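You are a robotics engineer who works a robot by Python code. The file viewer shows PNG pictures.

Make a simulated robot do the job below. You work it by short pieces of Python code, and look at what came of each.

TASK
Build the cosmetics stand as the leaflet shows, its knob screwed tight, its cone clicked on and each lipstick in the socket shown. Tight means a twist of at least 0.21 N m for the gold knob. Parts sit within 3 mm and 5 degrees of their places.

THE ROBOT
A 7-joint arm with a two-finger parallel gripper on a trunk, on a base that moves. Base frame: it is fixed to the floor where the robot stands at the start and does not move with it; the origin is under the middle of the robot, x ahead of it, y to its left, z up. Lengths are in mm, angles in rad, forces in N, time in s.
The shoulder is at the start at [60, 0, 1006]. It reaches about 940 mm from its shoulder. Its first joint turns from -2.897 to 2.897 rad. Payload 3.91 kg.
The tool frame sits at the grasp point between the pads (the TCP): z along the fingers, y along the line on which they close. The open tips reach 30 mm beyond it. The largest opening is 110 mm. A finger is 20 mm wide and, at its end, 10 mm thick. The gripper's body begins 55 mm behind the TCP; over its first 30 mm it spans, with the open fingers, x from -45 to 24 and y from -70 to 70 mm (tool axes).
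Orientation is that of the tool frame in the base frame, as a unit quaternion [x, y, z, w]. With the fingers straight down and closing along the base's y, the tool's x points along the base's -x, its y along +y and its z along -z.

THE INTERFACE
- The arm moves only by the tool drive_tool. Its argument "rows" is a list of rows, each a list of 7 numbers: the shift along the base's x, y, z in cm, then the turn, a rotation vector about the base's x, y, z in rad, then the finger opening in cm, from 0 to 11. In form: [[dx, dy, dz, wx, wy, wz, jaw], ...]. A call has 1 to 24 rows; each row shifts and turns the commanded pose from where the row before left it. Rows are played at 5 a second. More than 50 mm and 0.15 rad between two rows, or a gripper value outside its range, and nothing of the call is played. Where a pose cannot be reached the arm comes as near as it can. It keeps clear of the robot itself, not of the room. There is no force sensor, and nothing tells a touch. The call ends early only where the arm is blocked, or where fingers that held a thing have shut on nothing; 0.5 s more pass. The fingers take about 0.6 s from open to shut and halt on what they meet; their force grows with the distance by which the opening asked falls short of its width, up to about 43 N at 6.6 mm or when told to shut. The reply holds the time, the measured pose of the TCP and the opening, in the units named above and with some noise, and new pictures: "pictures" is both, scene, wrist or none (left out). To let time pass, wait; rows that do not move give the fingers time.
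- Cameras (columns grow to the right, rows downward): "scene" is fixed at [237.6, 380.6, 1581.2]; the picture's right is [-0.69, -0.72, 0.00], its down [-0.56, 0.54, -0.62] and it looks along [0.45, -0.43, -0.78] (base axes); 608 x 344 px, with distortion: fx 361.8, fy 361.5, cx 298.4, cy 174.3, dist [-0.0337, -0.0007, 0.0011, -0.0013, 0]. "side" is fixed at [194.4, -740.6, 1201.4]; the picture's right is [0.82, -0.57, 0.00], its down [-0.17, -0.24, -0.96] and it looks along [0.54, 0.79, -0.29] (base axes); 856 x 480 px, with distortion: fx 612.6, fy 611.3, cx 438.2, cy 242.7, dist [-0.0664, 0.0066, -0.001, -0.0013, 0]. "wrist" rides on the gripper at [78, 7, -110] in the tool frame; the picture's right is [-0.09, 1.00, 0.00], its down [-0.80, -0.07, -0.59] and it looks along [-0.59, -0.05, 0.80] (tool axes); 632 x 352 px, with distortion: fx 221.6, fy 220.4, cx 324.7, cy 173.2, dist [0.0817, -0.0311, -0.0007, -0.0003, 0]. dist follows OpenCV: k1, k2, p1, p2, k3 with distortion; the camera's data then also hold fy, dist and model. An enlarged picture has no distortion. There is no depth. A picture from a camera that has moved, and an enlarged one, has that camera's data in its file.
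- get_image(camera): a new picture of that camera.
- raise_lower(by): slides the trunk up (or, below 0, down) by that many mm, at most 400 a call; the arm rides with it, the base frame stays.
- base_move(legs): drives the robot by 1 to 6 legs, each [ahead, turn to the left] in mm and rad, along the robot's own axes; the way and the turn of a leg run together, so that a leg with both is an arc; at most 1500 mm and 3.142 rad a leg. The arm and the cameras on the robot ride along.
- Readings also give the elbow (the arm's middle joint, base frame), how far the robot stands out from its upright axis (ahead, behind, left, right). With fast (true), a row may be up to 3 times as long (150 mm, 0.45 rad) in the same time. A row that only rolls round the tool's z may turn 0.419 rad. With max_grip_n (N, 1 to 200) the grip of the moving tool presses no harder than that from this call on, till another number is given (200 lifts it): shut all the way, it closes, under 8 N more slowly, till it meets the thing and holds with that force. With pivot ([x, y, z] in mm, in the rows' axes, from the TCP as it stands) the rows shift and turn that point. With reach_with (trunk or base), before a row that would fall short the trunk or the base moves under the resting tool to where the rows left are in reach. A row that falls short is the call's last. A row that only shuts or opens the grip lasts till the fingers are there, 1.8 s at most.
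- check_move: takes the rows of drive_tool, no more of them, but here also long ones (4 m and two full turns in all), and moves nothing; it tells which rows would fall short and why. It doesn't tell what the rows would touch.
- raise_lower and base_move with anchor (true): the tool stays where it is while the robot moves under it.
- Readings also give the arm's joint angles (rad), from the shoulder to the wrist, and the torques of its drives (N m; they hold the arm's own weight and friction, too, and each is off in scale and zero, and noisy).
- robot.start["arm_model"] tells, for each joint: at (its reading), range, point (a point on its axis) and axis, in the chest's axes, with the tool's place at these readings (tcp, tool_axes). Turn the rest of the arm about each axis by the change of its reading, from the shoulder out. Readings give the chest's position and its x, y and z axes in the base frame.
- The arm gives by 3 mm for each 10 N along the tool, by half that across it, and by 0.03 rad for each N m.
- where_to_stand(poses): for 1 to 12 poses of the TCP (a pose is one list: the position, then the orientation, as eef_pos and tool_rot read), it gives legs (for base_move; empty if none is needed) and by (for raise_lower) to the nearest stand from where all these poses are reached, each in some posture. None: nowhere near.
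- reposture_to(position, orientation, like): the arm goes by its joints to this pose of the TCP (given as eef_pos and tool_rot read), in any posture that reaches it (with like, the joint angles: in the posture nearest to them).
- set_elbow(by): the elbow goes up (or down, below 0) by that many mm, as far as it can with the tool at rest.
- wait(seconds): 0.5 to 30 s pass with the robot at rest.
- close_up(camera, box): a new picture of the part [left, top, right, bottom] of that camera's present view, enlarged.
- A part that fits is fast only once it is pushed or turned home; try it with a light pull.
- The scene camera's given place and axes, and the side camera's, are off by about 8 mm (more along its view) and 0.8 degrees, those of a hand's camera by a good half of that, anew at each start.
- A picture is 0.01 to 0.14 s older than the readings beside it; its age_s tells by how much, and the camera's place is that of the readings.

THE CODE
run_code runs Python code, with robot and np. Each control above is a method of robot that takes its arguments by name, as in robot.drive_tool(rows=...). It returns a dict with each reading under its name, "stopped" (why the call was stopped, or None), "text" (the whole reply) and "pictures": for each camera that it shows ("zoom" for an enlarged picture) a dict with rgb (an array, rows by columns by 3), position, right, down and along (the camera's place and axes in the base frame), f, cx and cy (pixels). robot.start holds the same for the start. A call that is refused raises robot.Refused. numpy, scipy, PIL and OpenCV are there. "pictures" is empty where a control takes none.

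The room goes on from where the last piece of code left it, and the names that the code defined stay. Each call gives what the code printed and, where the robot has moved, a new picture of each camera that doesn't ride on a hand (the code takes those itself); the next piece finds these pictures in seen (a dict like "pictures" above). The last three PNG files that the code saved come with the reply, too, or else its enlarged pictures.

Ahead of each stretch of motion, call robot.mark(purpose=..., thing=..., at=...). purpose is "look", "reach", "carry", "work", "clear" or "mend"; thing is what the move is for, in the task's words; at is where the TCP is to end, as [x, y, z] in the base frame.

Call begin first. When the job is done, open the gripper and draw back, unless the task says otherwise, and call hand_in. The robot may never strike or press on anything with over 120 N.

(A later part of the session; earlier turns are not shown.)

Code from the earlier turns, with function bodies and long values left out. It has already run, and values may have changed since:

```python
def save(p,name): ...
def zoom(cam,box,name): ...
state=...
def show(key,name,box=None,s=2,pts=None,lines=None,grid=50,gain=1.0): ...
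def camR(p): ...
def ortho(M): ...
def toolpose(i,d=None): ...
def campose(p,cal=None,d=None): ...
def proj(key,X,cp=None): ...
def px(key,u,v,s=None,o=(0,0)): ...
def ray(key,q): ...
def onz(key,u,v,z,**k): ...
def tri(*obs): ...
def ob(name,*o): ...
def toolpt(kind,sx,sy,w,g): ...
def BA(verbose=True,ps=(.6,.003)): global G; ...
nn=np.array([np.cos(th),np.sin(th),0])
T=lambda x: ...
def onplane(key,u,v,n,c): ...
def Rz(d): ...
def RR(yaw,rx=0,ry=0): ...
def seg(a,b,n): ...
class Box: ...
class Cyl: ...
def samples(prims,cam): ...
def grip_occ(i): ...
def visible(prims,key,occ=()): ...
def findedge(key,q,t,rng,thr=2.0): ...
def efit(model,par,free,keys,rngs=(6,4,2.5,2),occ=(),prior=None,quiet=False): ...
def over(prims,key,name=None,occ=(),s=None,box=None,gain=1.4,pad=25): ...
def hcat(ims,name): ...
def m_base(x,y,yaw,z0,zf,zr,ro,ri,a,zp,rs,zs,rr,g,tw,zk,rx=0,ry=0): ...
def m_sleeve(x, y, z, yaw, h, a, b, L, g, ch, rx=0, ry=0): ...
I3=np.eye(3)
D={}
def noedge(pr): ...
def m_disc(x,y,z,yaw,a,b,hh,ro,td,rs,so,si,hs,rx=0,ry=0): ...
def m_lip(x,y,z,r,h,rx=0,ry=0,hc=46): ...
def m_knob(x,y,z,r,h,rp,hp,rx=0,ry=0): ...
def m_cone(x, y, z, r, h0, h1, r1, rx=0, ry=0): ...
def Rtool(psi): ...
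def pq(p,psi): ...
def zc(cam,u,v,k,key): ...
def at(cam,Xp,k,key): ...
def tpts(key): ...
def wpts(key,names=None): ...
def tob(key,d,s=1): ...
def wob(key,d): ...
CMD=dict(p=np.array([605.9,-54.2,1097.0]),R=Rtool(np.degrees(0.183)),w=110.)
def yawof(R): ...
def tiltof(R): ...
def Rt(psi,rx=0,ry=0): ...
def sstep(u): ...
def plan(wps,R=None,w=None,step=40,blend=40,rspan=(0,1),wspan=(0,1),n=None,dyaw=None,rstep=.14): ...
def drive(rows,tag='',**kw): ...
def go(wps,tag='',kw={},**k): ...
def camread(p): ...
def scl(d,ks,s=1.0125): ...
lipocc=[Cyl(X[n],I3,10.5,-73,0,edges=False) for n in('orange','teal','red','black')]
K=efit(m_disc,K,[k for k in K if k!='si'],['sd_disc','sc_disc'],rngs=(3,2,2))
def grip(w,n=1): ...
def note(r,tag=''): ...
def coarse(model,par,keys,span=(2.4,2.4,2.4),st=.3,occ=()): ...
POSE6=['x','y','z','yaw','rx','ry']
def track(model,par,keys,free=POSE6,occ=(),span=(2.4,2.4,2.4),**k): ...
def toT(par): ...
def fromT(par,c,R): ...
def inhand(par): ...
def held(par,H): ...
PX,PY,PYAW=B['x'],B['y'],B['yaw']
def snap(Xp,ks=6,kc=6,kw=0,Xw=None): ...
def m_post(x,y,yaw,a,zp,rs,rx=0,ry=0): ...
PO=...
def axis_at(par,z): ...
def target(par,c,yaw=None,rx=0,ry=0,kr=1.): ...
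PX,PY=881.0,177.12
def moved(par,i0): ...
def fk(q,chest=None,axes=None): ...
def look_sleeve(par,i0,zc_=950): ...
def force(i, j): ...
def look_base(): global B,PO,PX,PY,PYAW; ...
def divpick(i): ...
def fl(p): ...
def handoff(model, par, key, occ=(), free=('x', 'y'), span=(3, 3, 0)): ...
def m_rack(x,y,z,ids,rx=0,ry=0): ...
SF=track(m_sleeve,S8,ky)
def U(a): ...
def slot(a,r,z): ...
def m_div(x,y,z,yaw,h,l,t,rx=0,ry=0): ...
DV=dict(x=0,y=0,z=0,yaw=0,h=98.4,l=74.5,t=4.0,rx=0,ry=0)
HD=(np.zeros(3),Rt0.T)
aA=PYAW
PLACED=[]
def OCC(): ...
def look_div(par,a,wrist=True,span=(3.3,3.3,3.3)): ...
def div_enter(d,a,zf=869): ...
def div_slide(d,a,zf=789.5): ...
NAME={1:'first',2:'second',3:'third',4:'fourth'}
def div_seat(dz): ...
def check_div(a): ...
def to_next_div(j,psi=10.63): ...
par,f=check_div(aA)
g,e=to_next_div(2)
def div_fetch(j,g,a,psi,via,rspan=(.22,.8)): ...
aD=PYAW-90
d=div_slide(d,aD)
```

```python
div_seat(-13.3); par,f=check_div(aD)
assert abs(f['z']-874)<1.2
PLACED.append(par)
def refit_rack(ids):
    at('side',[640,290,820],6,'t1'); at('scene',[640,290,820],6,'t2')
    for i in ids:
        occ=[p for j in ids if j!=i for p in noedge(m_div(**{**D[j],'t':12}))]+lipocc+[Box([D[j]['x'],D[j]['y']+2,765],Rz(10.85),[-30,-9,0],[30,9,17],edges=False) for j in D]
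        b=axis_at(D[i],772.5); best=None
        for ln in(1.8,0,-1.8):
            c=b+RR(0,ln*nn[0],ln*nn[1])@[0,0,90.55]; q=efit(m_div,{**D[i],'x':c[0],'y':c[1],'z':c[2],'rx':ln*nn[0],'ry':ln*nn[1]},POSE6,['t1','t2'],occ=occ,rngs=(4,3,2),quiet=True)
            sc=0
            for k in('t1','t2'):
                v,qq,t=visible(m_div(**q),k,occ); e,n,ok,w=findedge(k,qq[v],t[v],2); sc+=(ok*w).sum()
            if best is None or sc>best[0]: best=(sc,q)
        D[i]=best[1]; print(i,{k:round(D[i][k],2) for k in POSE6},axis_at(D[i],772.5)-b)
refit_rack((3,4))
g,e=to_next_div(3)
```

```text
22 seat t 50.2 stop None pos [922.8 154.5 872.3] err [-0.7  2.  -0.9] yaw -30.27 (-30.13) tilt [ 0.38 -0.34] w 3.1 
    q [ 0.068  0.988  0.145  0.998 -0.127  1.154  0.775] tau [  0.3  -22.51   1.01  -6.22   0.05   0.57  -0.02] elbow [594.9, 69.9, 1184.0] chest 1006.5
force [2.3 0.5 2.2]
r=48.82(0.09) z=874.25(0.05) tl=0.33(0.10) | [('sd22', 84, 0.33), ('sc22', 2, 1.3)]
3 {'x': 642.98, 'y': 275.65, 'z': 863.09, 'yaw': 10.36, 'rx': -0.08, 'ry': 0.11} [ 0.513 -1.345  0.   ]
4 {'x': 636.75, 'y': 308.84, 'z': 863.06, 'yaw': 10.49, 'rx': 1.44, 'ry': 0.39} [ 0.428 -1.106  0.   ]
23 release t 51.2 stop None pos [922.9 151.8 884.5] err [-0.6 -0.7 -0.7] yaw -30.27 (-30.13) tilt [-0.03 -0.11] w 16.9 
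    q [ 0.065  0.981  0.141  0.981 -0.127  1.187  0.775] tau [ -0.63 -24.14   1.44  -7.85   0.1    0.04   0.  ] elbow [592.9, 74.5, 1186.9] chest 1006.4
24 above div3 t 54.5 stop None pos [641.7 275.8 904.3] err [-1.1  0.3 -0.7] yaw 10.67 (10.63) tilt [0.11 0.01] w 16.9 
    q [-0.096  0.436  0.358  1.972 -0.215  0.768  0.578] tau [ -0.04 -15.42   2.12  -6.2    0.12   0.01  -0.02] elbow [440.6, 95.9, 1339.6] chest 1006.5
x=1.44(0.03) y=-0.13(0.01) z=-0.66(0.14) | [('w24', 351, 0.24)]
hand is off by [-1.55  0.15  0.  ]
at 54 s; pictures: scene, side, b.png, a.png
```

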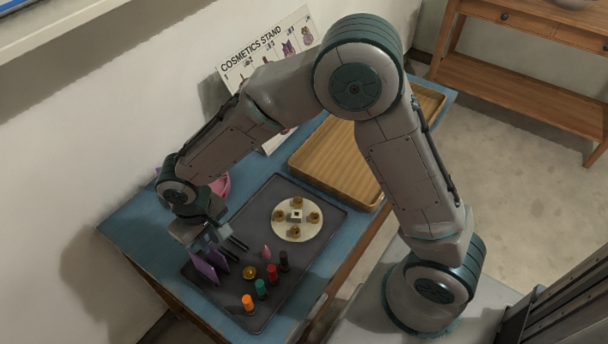

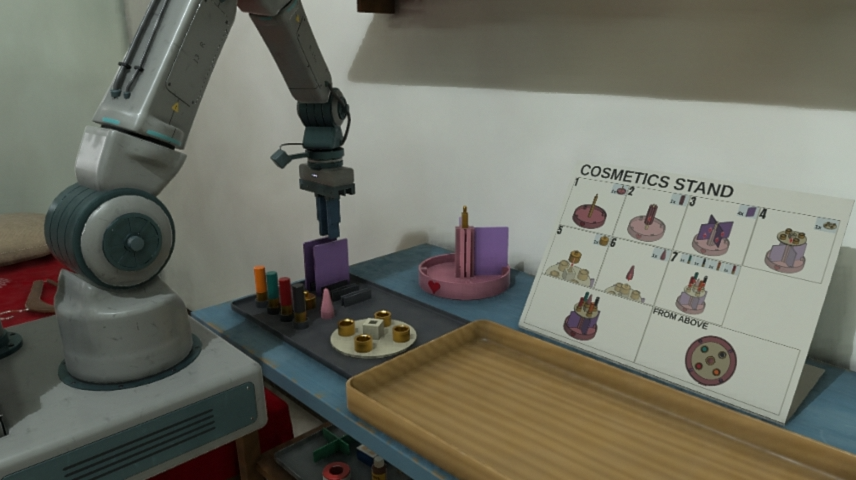

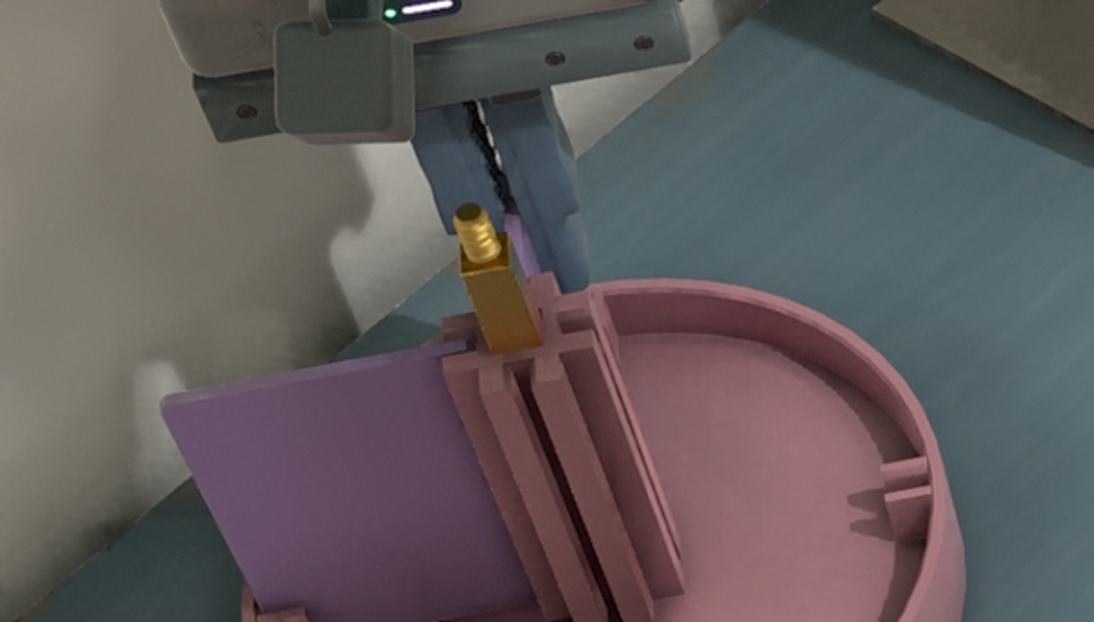

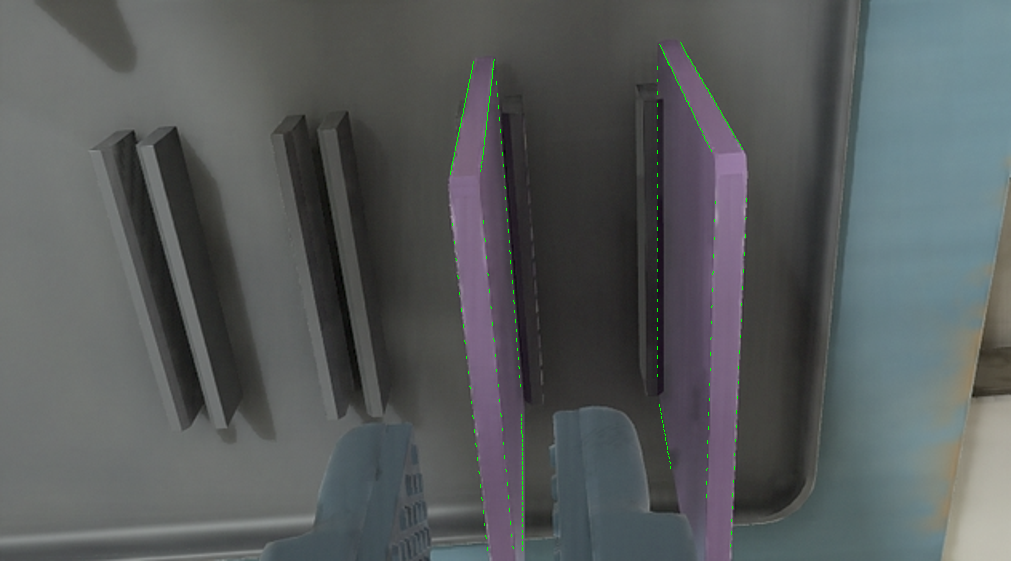

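```python
aC=PYAW+180
d=div_fetch(3,g+[.3,0,0],aC,PYAW,[[826,141,995]],rspan=(.33,.85))
```

```text
25 grip div3 t 56.6 stop None pos [641.9 277.5 863.4] err [-1.2  2.   0.4] yaw 10.67 (10.63) tilt [ 0.01 -0.11] w 3.2 
    q [-0.133  0.513  0.323  1.995 -0.257  0.672  0.616] tau [ -1.17 -15.65   2.16  -5.61   0.11  -0.09   0.07] elbow [463.7, 111.0, 1316.7] chest 1006.5
26 div3 over slot t 60.9 stop None pos [858.5 135.1 985.6] err [2.2 0.  1.6] yaw 59.59 (59.70) tilt [-0.04 -0.16] w 3.2 
    q [ 0.272  0.714  0.457  1.26  -0.311  1.236 -0.67 ] tau [ -0.44 -20.95   3.08  -7.13   0.    -0.09   0.07] elbow [535.5, 21.1, 1272.2] chest 1007.2
x=857.10(0.07) y=135.12(0.10) z=984.85(0.08) yaw=59.70(0.03) rx=-0.19(0.09) ry=0.20(0.06) | [('sd26', 151, 0.21), ('sc26', 130, 0.58)]
  inner foot r=11.54 lat=0.57 z=886.28
  outer foot r=86.03 lat=0.56 z=886.62
  top r=48.34 lat=0.69 z=984.85
at 61 s; pictures: scene, side, a.png, b.png
```

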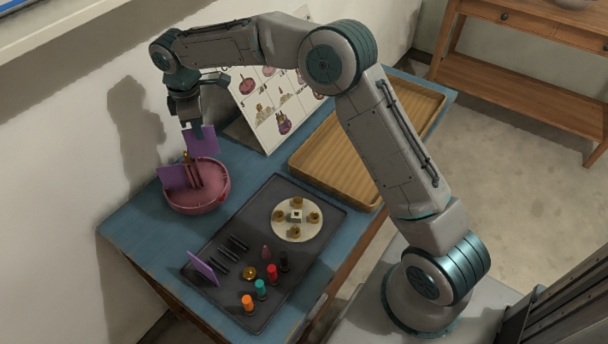

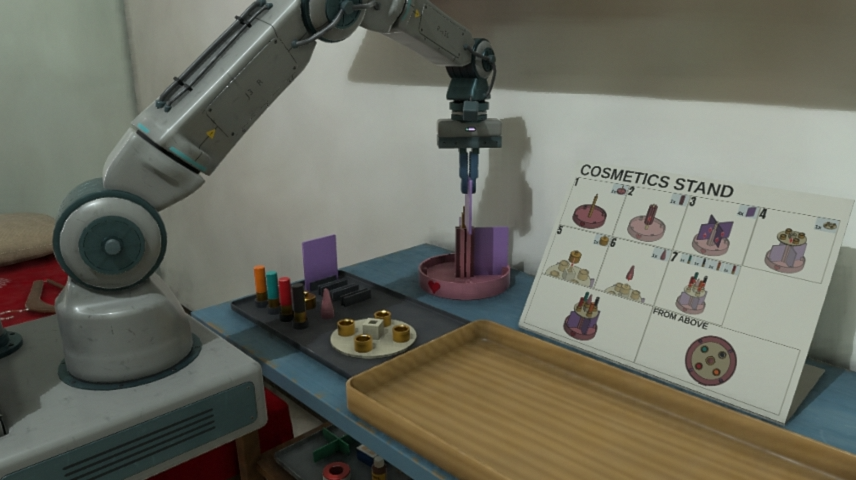

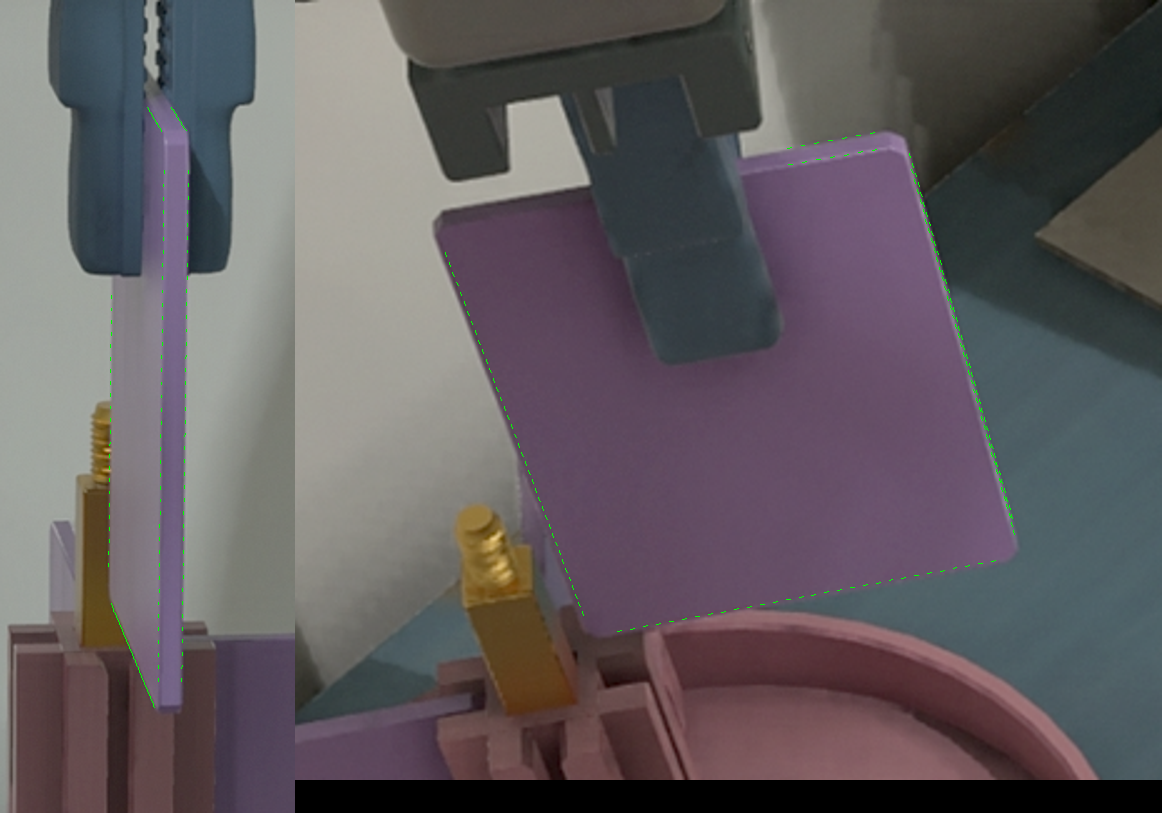

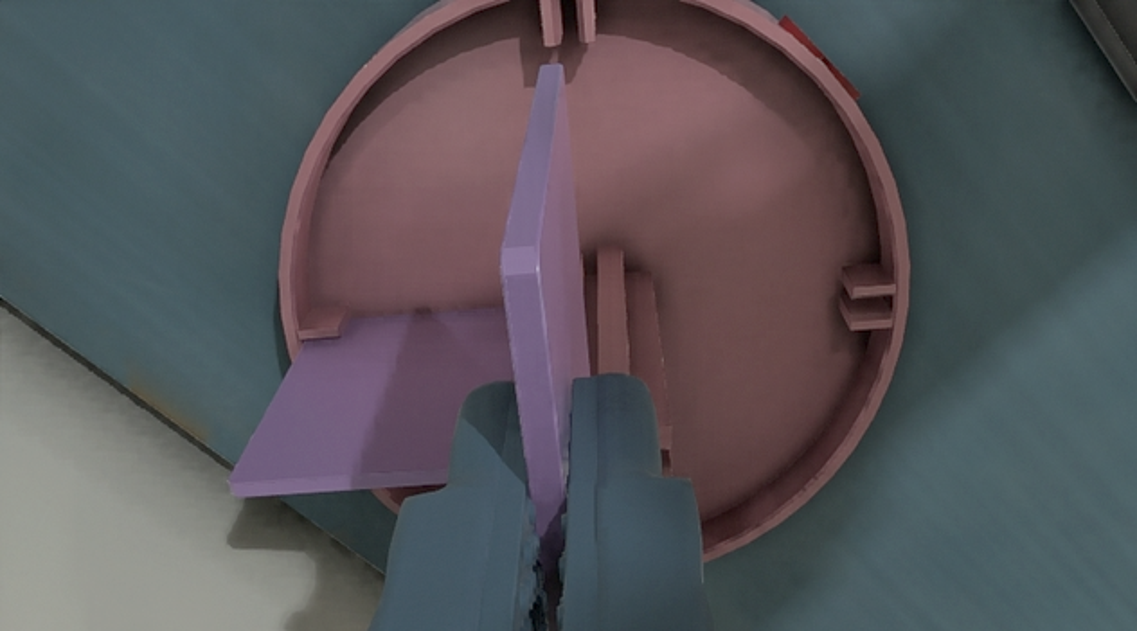

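```python
d['x']-=.5*U(aC)[0]; d['y']-=.5*U(aC)[1]
d=div_enter(d,aC)
assert d['z']-98.4<871.5 and force(state['i'],state['i']-1)[2]<5
d=div_slide(d,aC)
```

```text
27 enter t 62.9 stop None pos [856.3 135.2 966.7] err [0.6 0.2 0.2] yaw 59.59 (59.70) tilt [-0.04 -0.16] w 3.2 
    q [ 0.271  0.724  0.45   1.295 -0.316  1.19  -0.661] tau [ -0.75 -20.35   3.32  -7.56   0.05   0.08   0.02] elbow [535.1, 20.7, 1271.3] chest 1007.2
force [ 0.7 -0.1 -0.7]
x=855.53(0.07) y=135.63(0.09) z=966.44(0.08) yaw=59.62(0.04) rx=-0.17(0.10) ry=0.07(0.07) | [('sd27', 148, 0.24), ('sc27', 129, 0.55)]
  inner foot r=11.75 lat=-0.83 z=867.92
  outer foot r=86.25 lat=-0.93 z=868.16
  top r=48.69 lat=-0.92 z=966.44
28 slide t 65.0 stop None pos [857.8 136.4 886.8] err [ 1.3  1.4 -1.2] yaw 59.59 (59.70) tilt [-0.04 -0.16] w 3.2 
    q [ 0.258  0.815  0.414  1.372 -0.349  1.028 -0.637] tau [ -0.73 -21.99   3.32  -6.74  -0.08  -0.09   0.05] elbow [560.9, 21.0, 1239.3] chest 1007.2
force [-0.5  0.1  0.3]
x=857.54(0.10) y=135.13(0.08) z=886.03(0.13) yaw=59.23(0.09) rx=-0.16(0.08) ry=0.43(0.07) | [('sd28', 125, 0.25), ('sc28', 122, 0.44)]
  inner foot r=11.47 lat=0.87 z=787.40
  outer foot r=85.97 lat=0.26 z=787.87
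  top r=48.11 lat=1.07 z=886.03
at 65 s; pictures: scene, side, a.png
```

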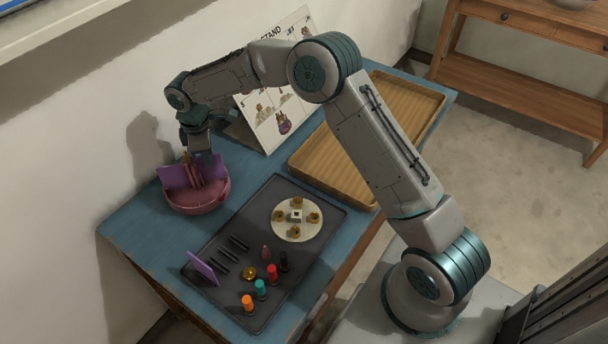

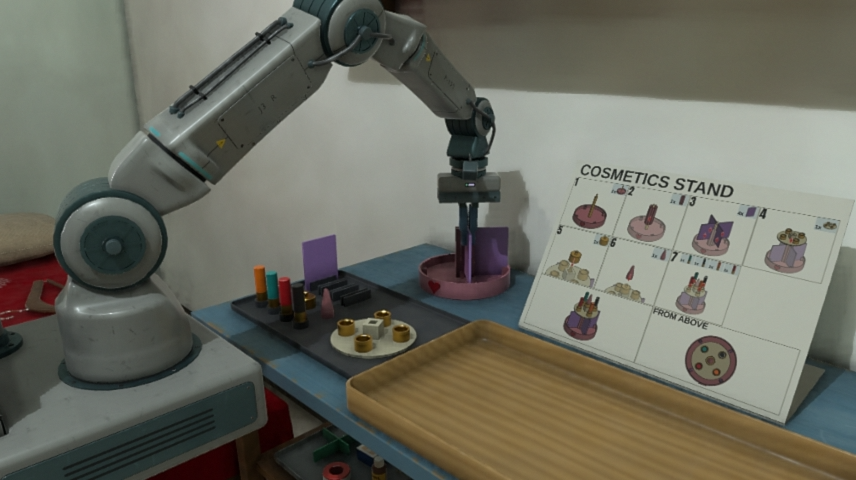

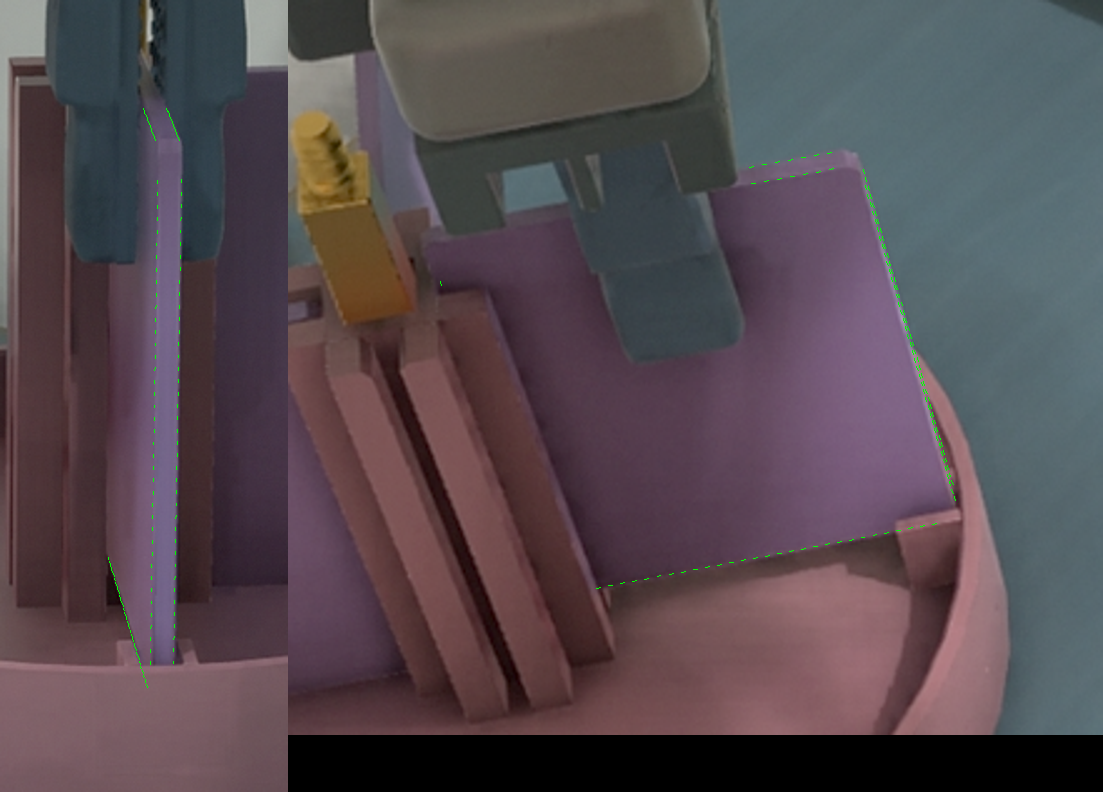

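```python
div_seat(-12.8); par,f=check_div(aC)
assert abs(f['z']-874)<1.3
PLACED.append(par); refit_rack((4,))
robot.mark(purpose='clear',thing='third purple divider',at=fl(CMD['p']+[0,0,12]))
drive(np.r_[grip(17),[[0,0,1.2,0,0,0,1.7]]],'release')
g=axis_at(D[4],863); robot.mark(purpose='reach',thing='fourth purple divider',at=fl(g))
go([[*CMD['p'][:2],975],axis_at(D[4],955),axis_at(D[4],905)],R=Rt(D[4]['yaw'],D[4]['rx'],D[4]['ry']),w=17,blend=[(35,50),(90,40)],rspan=(.25,.85),step=36,tag='above div4')
i=state['i']; at('wrist',[g[0]-20,g[1],850],3,'w%d'%i)
e,f=handoff(m_rack,dict(x=0,y=0,z=0,ids=(4,)),'w%d'%i,free='xy',span=(3,3,0)); over(m_rack(**f),'w%d'%i,'a.png',s=1.6)
```

```text
29 seat t 66.2 stop None pos [857.2 137.  875.6] err [0.7 2.  0.4] yaw 59.59 (59.70) tilt [-0.04 -0.16] w 3.2 
    q [ 0.255  0.827  0.408  1.381 -0.354  1.004 -0.632] tau [ -0.05 -21.85   3.54  -6.57   0.08  -0.07  -0.02] elbow [564.2, 24.1, 1238.6] chest 1007.2
force [ 0.3 -0.   0.1]
r=47.26(0.09) z=874.21(0.09) tl=-0.20(0.11) | [('sd29', 88, 0.73), ('sc29', 110, 0.36)]
4 {'x': 636.05, 'y': 312.4, 'z': 863.08, 'yaw': 10.49, 'rx': -0.07, 'ry': 0.07} [-0.2    1.188  0.   ]
30 release t 67.2 stop None pos [855.9 135.9 886.8] err [-0.6  0.9 -0.4] yaw 59.59 (59.70) tilt [-0.04 -0.16] w 17.3 
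    q [ 0.258  0.812  0.412  1.377 -0.347  1.023 -0.637] tau [ -0.46 -21.2    3.43  -7.     0.11   0.06  -0.01] elbow [558.4, 19.2, 1242.4] chest 1007.2
31 above div4 t 71.0 stop None pos [635.5 313.5 903.9] err [-0.6  1.  -1.1] yaw 10.78 (10.49) tilt [-0.23 -0.02] w 17.3 
    q [-0.206  0.468  0.325  1.915 -0.208  0.792  0.642] tau [ -0.02 -15.98   2.01  -6.11   0.08   0.    -0.02] elbow [444.3, 121.2, 1330.4] chest 1007.1
x=1.95(0.09) y=-1.06(0.02) | [('w31', 180, 0.26)]
hand is off by [-2.01  1.16  0.  ]
at 71 s; pictures: scene, side, b.png, a.png
```

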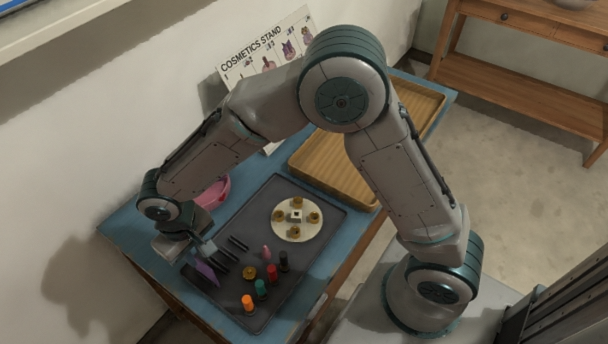

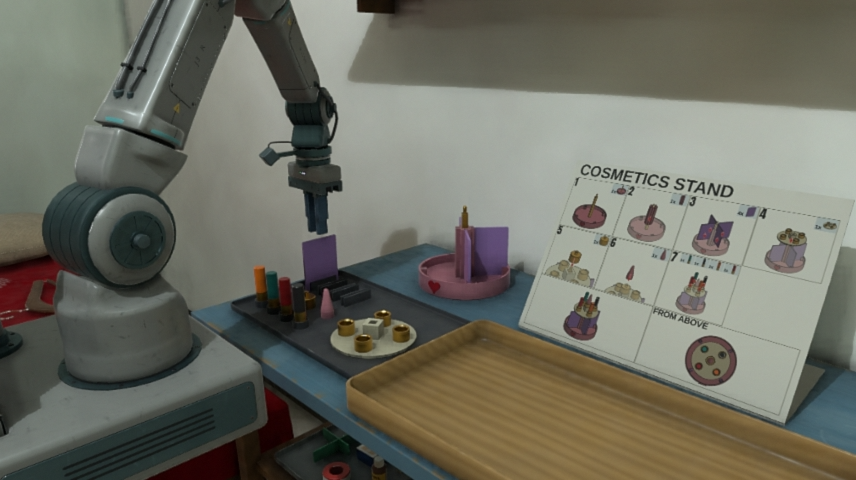

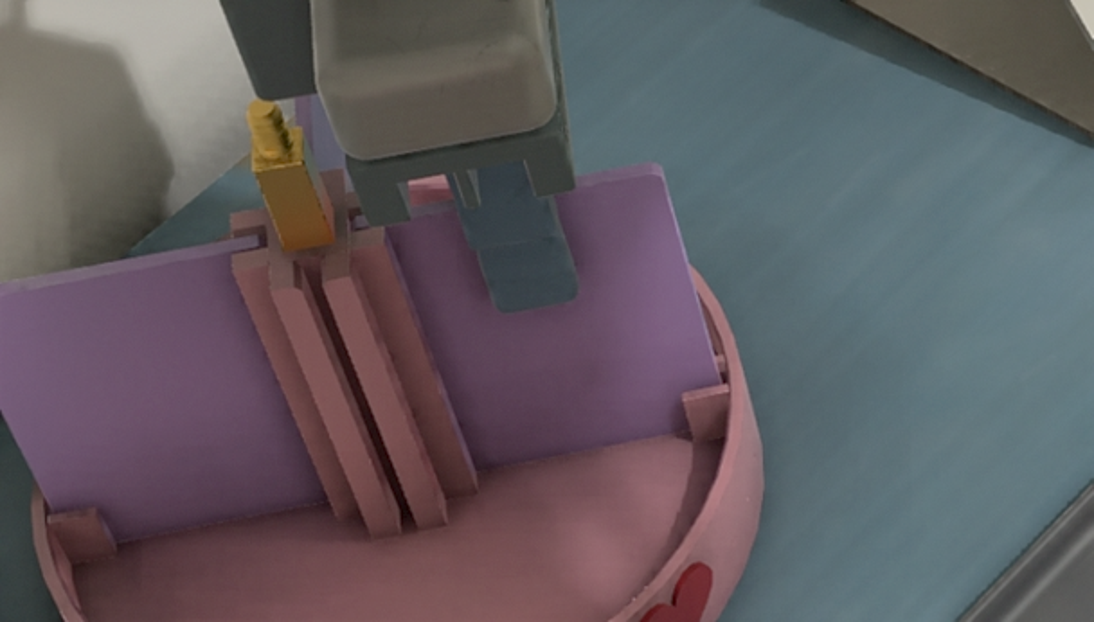

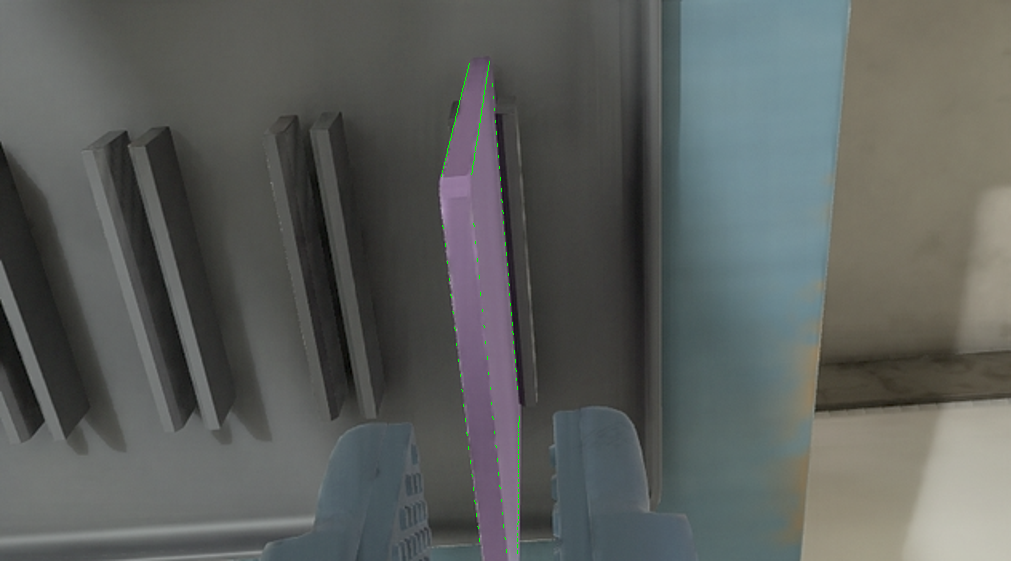

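```python
aB=PYAW+90
d=div_fetch(4,g+[.4,-.5,0],aB,PYAW-90,[[812,217,993]],rspan=(.35,.85))
```

```text
32 grip div4 t 72.9 stop None pos [635.2 313.  863.7] err [-1.2  1.1  0.7] yaw 10.78 (10.49) tilt [-0.23 -0.02] w 3.1 
    q [-0.229  0.539  0.295  1.941 -0.241  0.695  0.668] tau [ -0.74 -15.85   1.81  -5.74   0.01   0.06   0.04] elbow [465.0, 130.1, 1313.9] chest 1007.1
33 div4 over slot t 76.8 stop None pos [837.8 203.8 983.1] err [-1.   2.  -0.9] yaw -30.27 (-30.30) tilt [0.06 0.22] w 3.2 
    q [-0.017  0.67   0.148  1.279 -0.096  1.201  0.883] tau [ -0.05 -20.3    1.2   -7.99   0.04   0.08  -0.02] elbow [517.5, 89.0, 1282.1] chest 1006.8
x=837.28(0.05) y=202.04(0.06) z=983.58(0.04) yaw=-30.68(0.08) rx=-0.01(0.04) ry=0.27(0.05) | [('sd33', 162, 0.28), ('sc33', 137, 0.12)]
  inner foot r=13.32 lat=1.06 z=885.04
  outer foot r=87.82 lat=0.57 z=885.32
  top r=50.19 lat=0.57 z=983.58
at 77 s; pictures: scene, side, a.png, b.png
```

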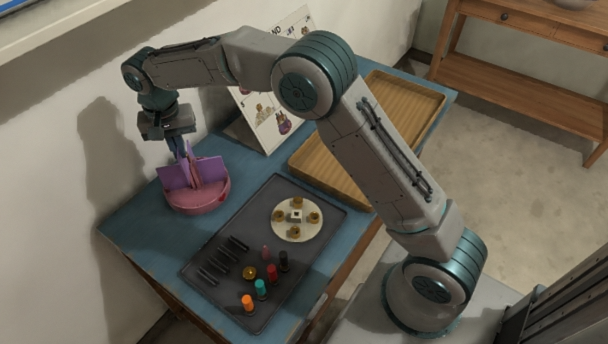

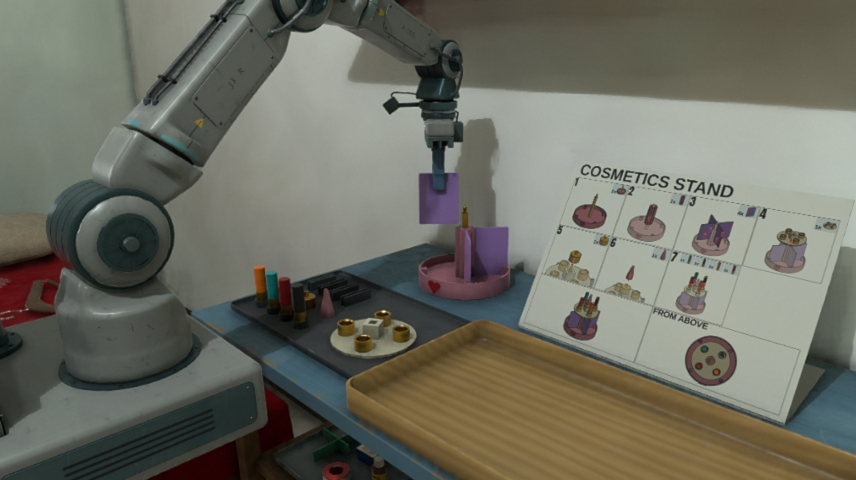

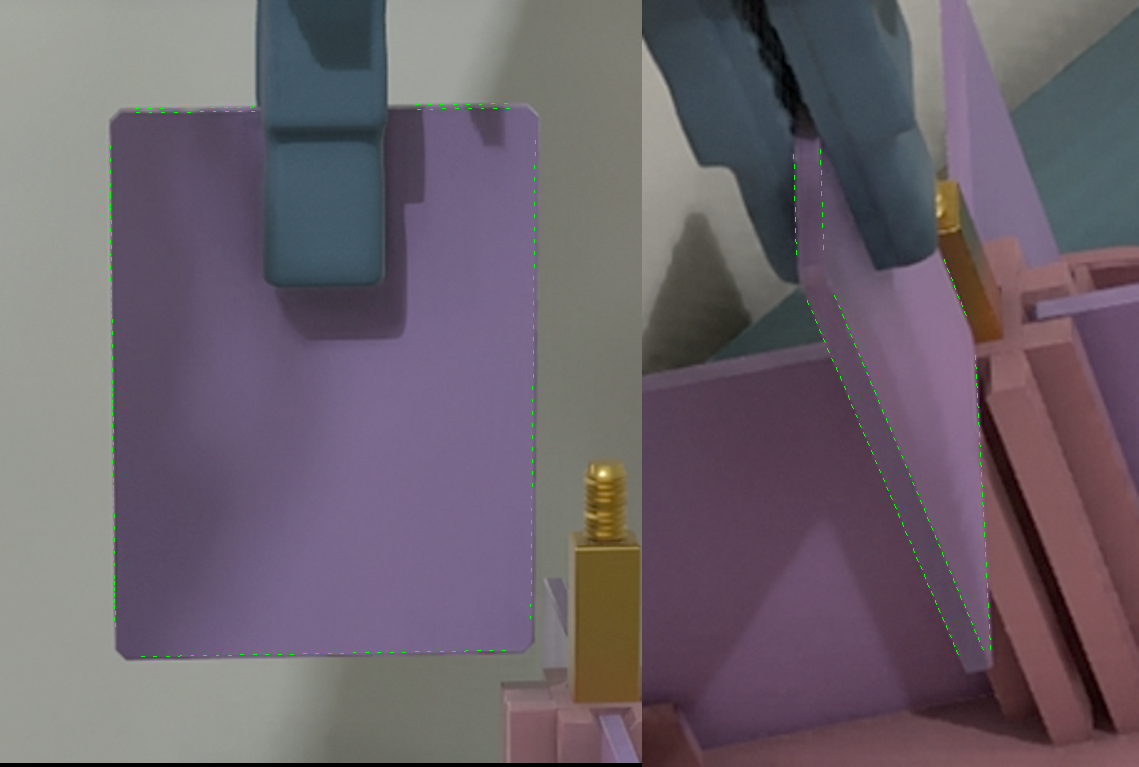

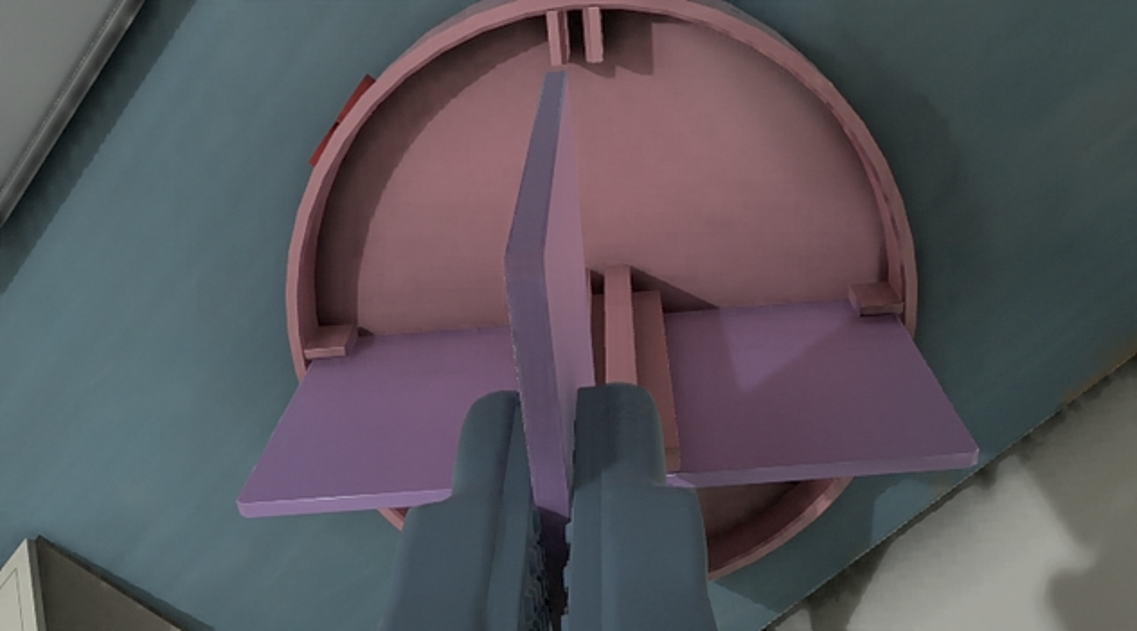

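```python
d=div_enter(d,aB)
assert d['z']-98.4<871.5 and force(state['i'],state['i']-1)[2]<5
d=div_slide(d,aB)
at('side',[K['x'],K['y'],780],6,'t1'); at('scene',[K['x'],K['y'],780],6,'t2'); K=track(m_disc,K,['t1','t2'])
```

```text
34 enter t 78.5 stop None pos [839.4 202.  968.8] err [-0.6  0.5  1. ] yaw -30.02 (-30.04) tilt [-0.03 -0.11] w 3.2 
    q [-0.019  0.686  0.145  1.297 -0.103  1.166  0.88 ] tau [ -0.53 -21.14   1.21  -7.45   0.02  -0.06   0.02] elbow [525.7, 91.0, 1279.2] chest 1006.8
force [-0.4 -0.4  0.5]
x=839.80(0.06) y=201.27(0.06) z=967.84(0.04) yaw=-30.40(0.09) rx=-0.17(0.04) ry=0.01(0.05) | [('sd34', 150, 0.28), ('sc34', 131, 0.12)]
  inner foot r=10.24 lat=0.30 z=869.49
  outer foot r=84.74 lat=0.17 z=869.39
  top r=47.62 lat=-0.04 z=967.84
35 slide t 80.5 stop None pos [839.8 202.3 888.9] err [0.2 0.4 1. ] yaw -30.02 (-30.04) tilt [-0.03 -0.11] w 3.2 
    q [-0.026  0.771  0.129  1.381 -0.108  0.995  0.887] tau [  0.18 -21.92   1.43  -6.81   0.06  -0.04  -0.03] elbow [543.1, 98.8, 1249.6] chest 1006.8
force [0.3 0.3 0.1]
x=839.62(0.07) y=201.61(0.07) z=889.01(0.05) yaw=-30.29(0.09) rx=-0.10(0.04) ry=0.23(0.06) | [('sd35', 146, 0.39), ('sc35', 119, 0.07)]
  inner foot r=10.94 lat=0.10 z=790.52
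  outer foot r=85.44 lat=0.11 z=790.71
  top r=47.94 lat=-0.24 z=889.01
x=608.42(0.02) y=51.98(0.02) z=793.88(0.01) yaw=41.96(0.03) rx=-0.02(0.02) ry=0.05(0.02) | [('t1', 385, 0.15), ('t2', 413, 0.32)]
at 81 s; pictures: scene, side, a.png
```

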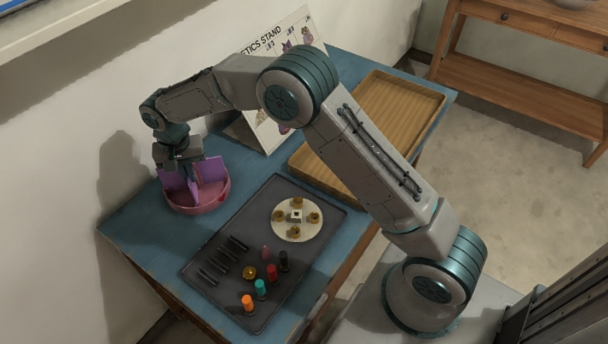

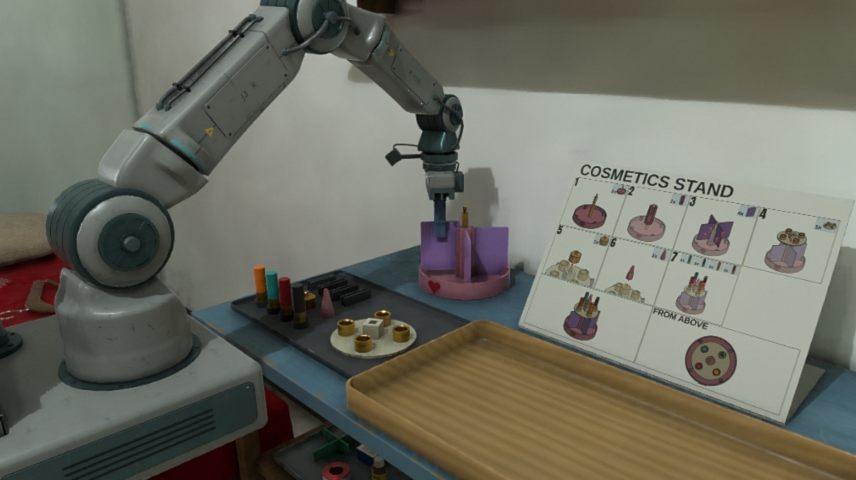

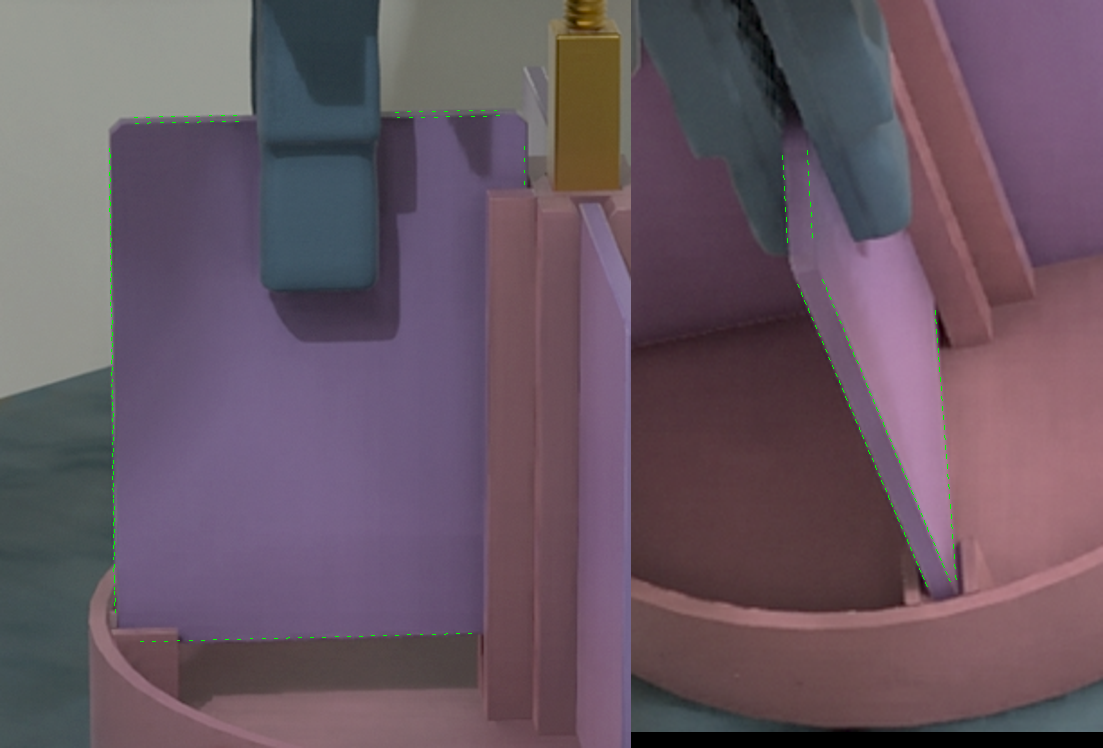

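```python
div_seat(-15.0); par,f=check_div(aB)
assert abs(f['z']-874)<1.3
PLACED.append(par)
robot.mark(purpose='clear',thing='fourth purple divider',at=fl(CMD['p']+[0,0,12]))
drive(np.r_[grip(17),[[0,0,1.2,0,0,0,1.7]]],'release')
g=np.array([K['x'],K['y'],803.5]); robot.mark(purpose='reach',thing='top disc with the sockets',at=fl(g))
go([[*CMD['p'][:2],965],[g[0],g[1],895],[g[0],g[1],835]],R=Rt(K['yaw']),w=35,blend=[(45,50),(100,45)],rspan=(.22,.88),wspan=(.3,.8),step=36,tag='above disc')
i=state['i']; at('wrist',[g[0]-8,g[1]-8,785],2.6,'w%d'%i)
e,f=handoff(m_disc,K,'w%d'%i,free=['x','y','z','yaw'],span=(3,3,2)); over(m_disc(**f),'w%d'%i,'a.png',s=1.8)
kb=look_base()
```

```text
36 seat t 81.6 stop None pos [840.4 202.7 875. ] err [0.8 0.8 2.1] yaw -30.02 (-30.04) tilt [-0.03 -0.11] w 3.2 
    q [-0.028  0.792  0.126  1.384 -0.11   0.972  0.887] tau [ -1.04 -18.61   1.04  -6.1    0.    -0.13   0.08] elbow [546.8, 94.7, 1245.7] chest 1006.9
force [-0.5 -0.6  4.4]
r=47.60(0.06) z=875.03(0.04) tl=-0.05(0.06) | [('sd36', 123, 0.35), ('sc36', 109, 0.13)]
37 release t 82.6 stop None pos [840.5 203.6 885.5] err [0.9 1.7 0.6] yaw -30.02 (-30.04) tilt [-0.03 -0.11] w 17.1 
    q [-0.03   0.775  0.126  1.382 -0.106  0.99   0.887] tau [ -0.23 -20.6    1.26  -7.25   0.09   0.04   0.  ] elbow [544.8, 96.0, 1249.9] chest 1006.8
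38 above disc t 87.2 stop None pos [609.1  51.9 834. ] err [ 0.7 -0.1 -1. ] yaw 42.09 (41.96) tilt [ 0.04 -0.11] w 34.4 
    q [ 0.407  0.393  0.326  2.353 -0.3    0.429 -0.38 ] tau [ -0.68 -12.33   1.32  -3.82  -0.02  -0.08   0.04] elbow [437.2, 2.5, 1342.1] chest 1006.5
x=608.61(0.02) y=51.55(0.02) z=792.62(0.05) yaw=41.99(0.03) | [('w38', 247, 0.11)]
hand is off by [-0.12  0.42  0.  ]
x=880.93(0.03) y=177.13(0.03) yaw=59.76(0.05) rx=0.01(0.02) ry=0.03(0.02) | [('sdb38', 233, 0.16), ('scb38', 285, 0.27)]
at 87 s; pictures: scene, side, b.png, a.png
```

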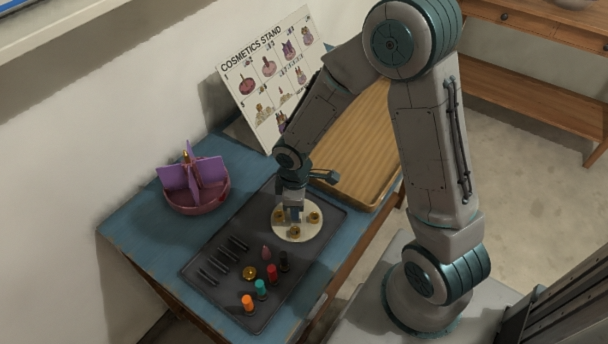

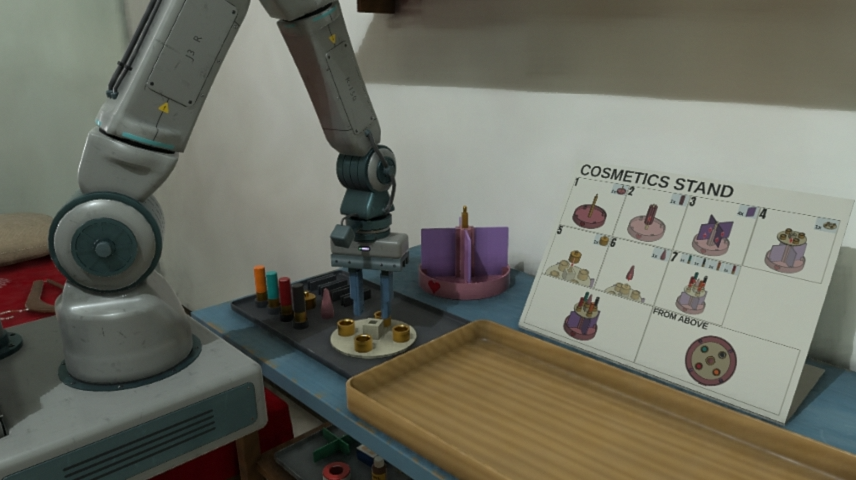

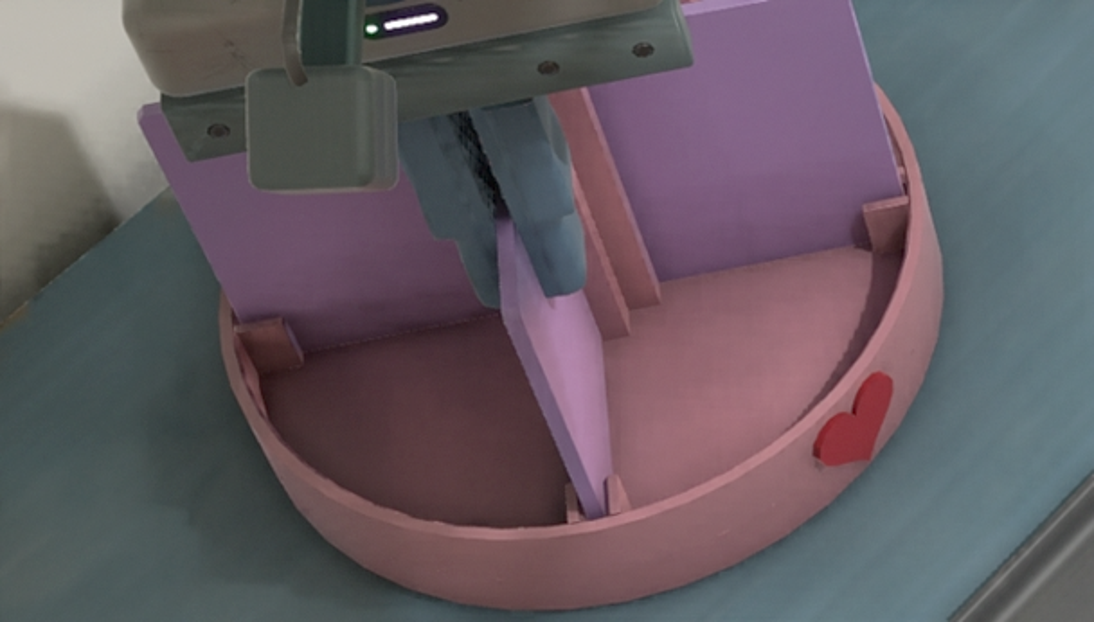

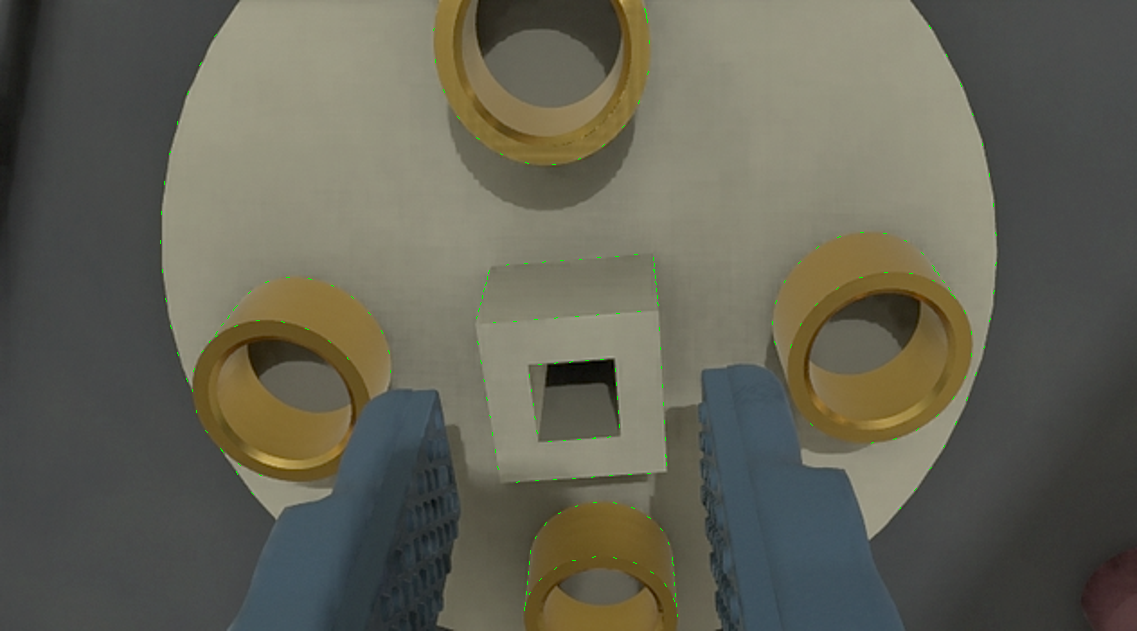

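```python
at('side',[PX,PY,835],4.5,'t1'); at('scene',[PX,PY,835],4.5,'t2')
for par,a in zip(PLACED,(aA,aD,aC,aB)):
    occ=noedge(m_sleeve(**SF)+[p for q in PLACED if q is not par for p in m_div(**q)]+m_post(**PO))+[Cyl([PX,PY,0],I3,90.3,762,794,edges=False,ri=87)]
    m=lambda r,z,tl: m_div(**{**par,'x':slot(a,r,z)[0],'y':slot(a,r,z)[1],'z':z,'rx':tl*U(a+90)[0],'ry':tl*U(a+90)[1]})
    efit(m,dict(r=48,z=874.2,tl=0),['r','z','tl'],['t1','t2'],occ=occ,rngs=(3,2,2))
hcat([show('t1',None,box=[200,0,660,479],s=1.7,gain=1.4,grid=0),show('t2',None,box=[130,0,480,345],s=2.2,gain=1.4,grid=0)],'a.png')
drive(np.r_[plan([g],step=11),grip(35),grip(0)],'grip disc',max_grip_n=35)
HK=inhand(K)
```

```text
r=48.21(0.10) z=874.36(0.06) tl=0.19(0.11) | [('t1', 20, 0.12), ('t2', 119, 0.12)]
r=48.76(0.08) z=874.93(0.04) tl=0.05(0.09) | [('t1', 106, 0.15), ('t2', 77, 0.52)]
r=48.36(0.11) z=874.49(0.05) tl=0.02(0.11) | [('t1', 137, 0.23), ('t2', 157, 0.27)]
r=47.53(0.06) z=875.10(0.04) tl=0.04(0.09) | [('t1', 134, 0.29), ('t2', 143, 0.14)]
39 grip disc t 89.1 stop None pos [609.   52.1 804.4] err [0.6 0.1 0.9] yaw 42.09 (41.96) tilt [ 0.04 -0.11] w 25.7 
    q [ 0.349  0.473  0.26   2.36  -0.358  0.34  -0.328] tau [  0.14 -13.42   1.66  -3.18   0.12  -0.11  -0.02] elbow [465.4, 3.9, 1327.9] chest 1006.5
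at 89 s; pictures: scene, side, a.png
```

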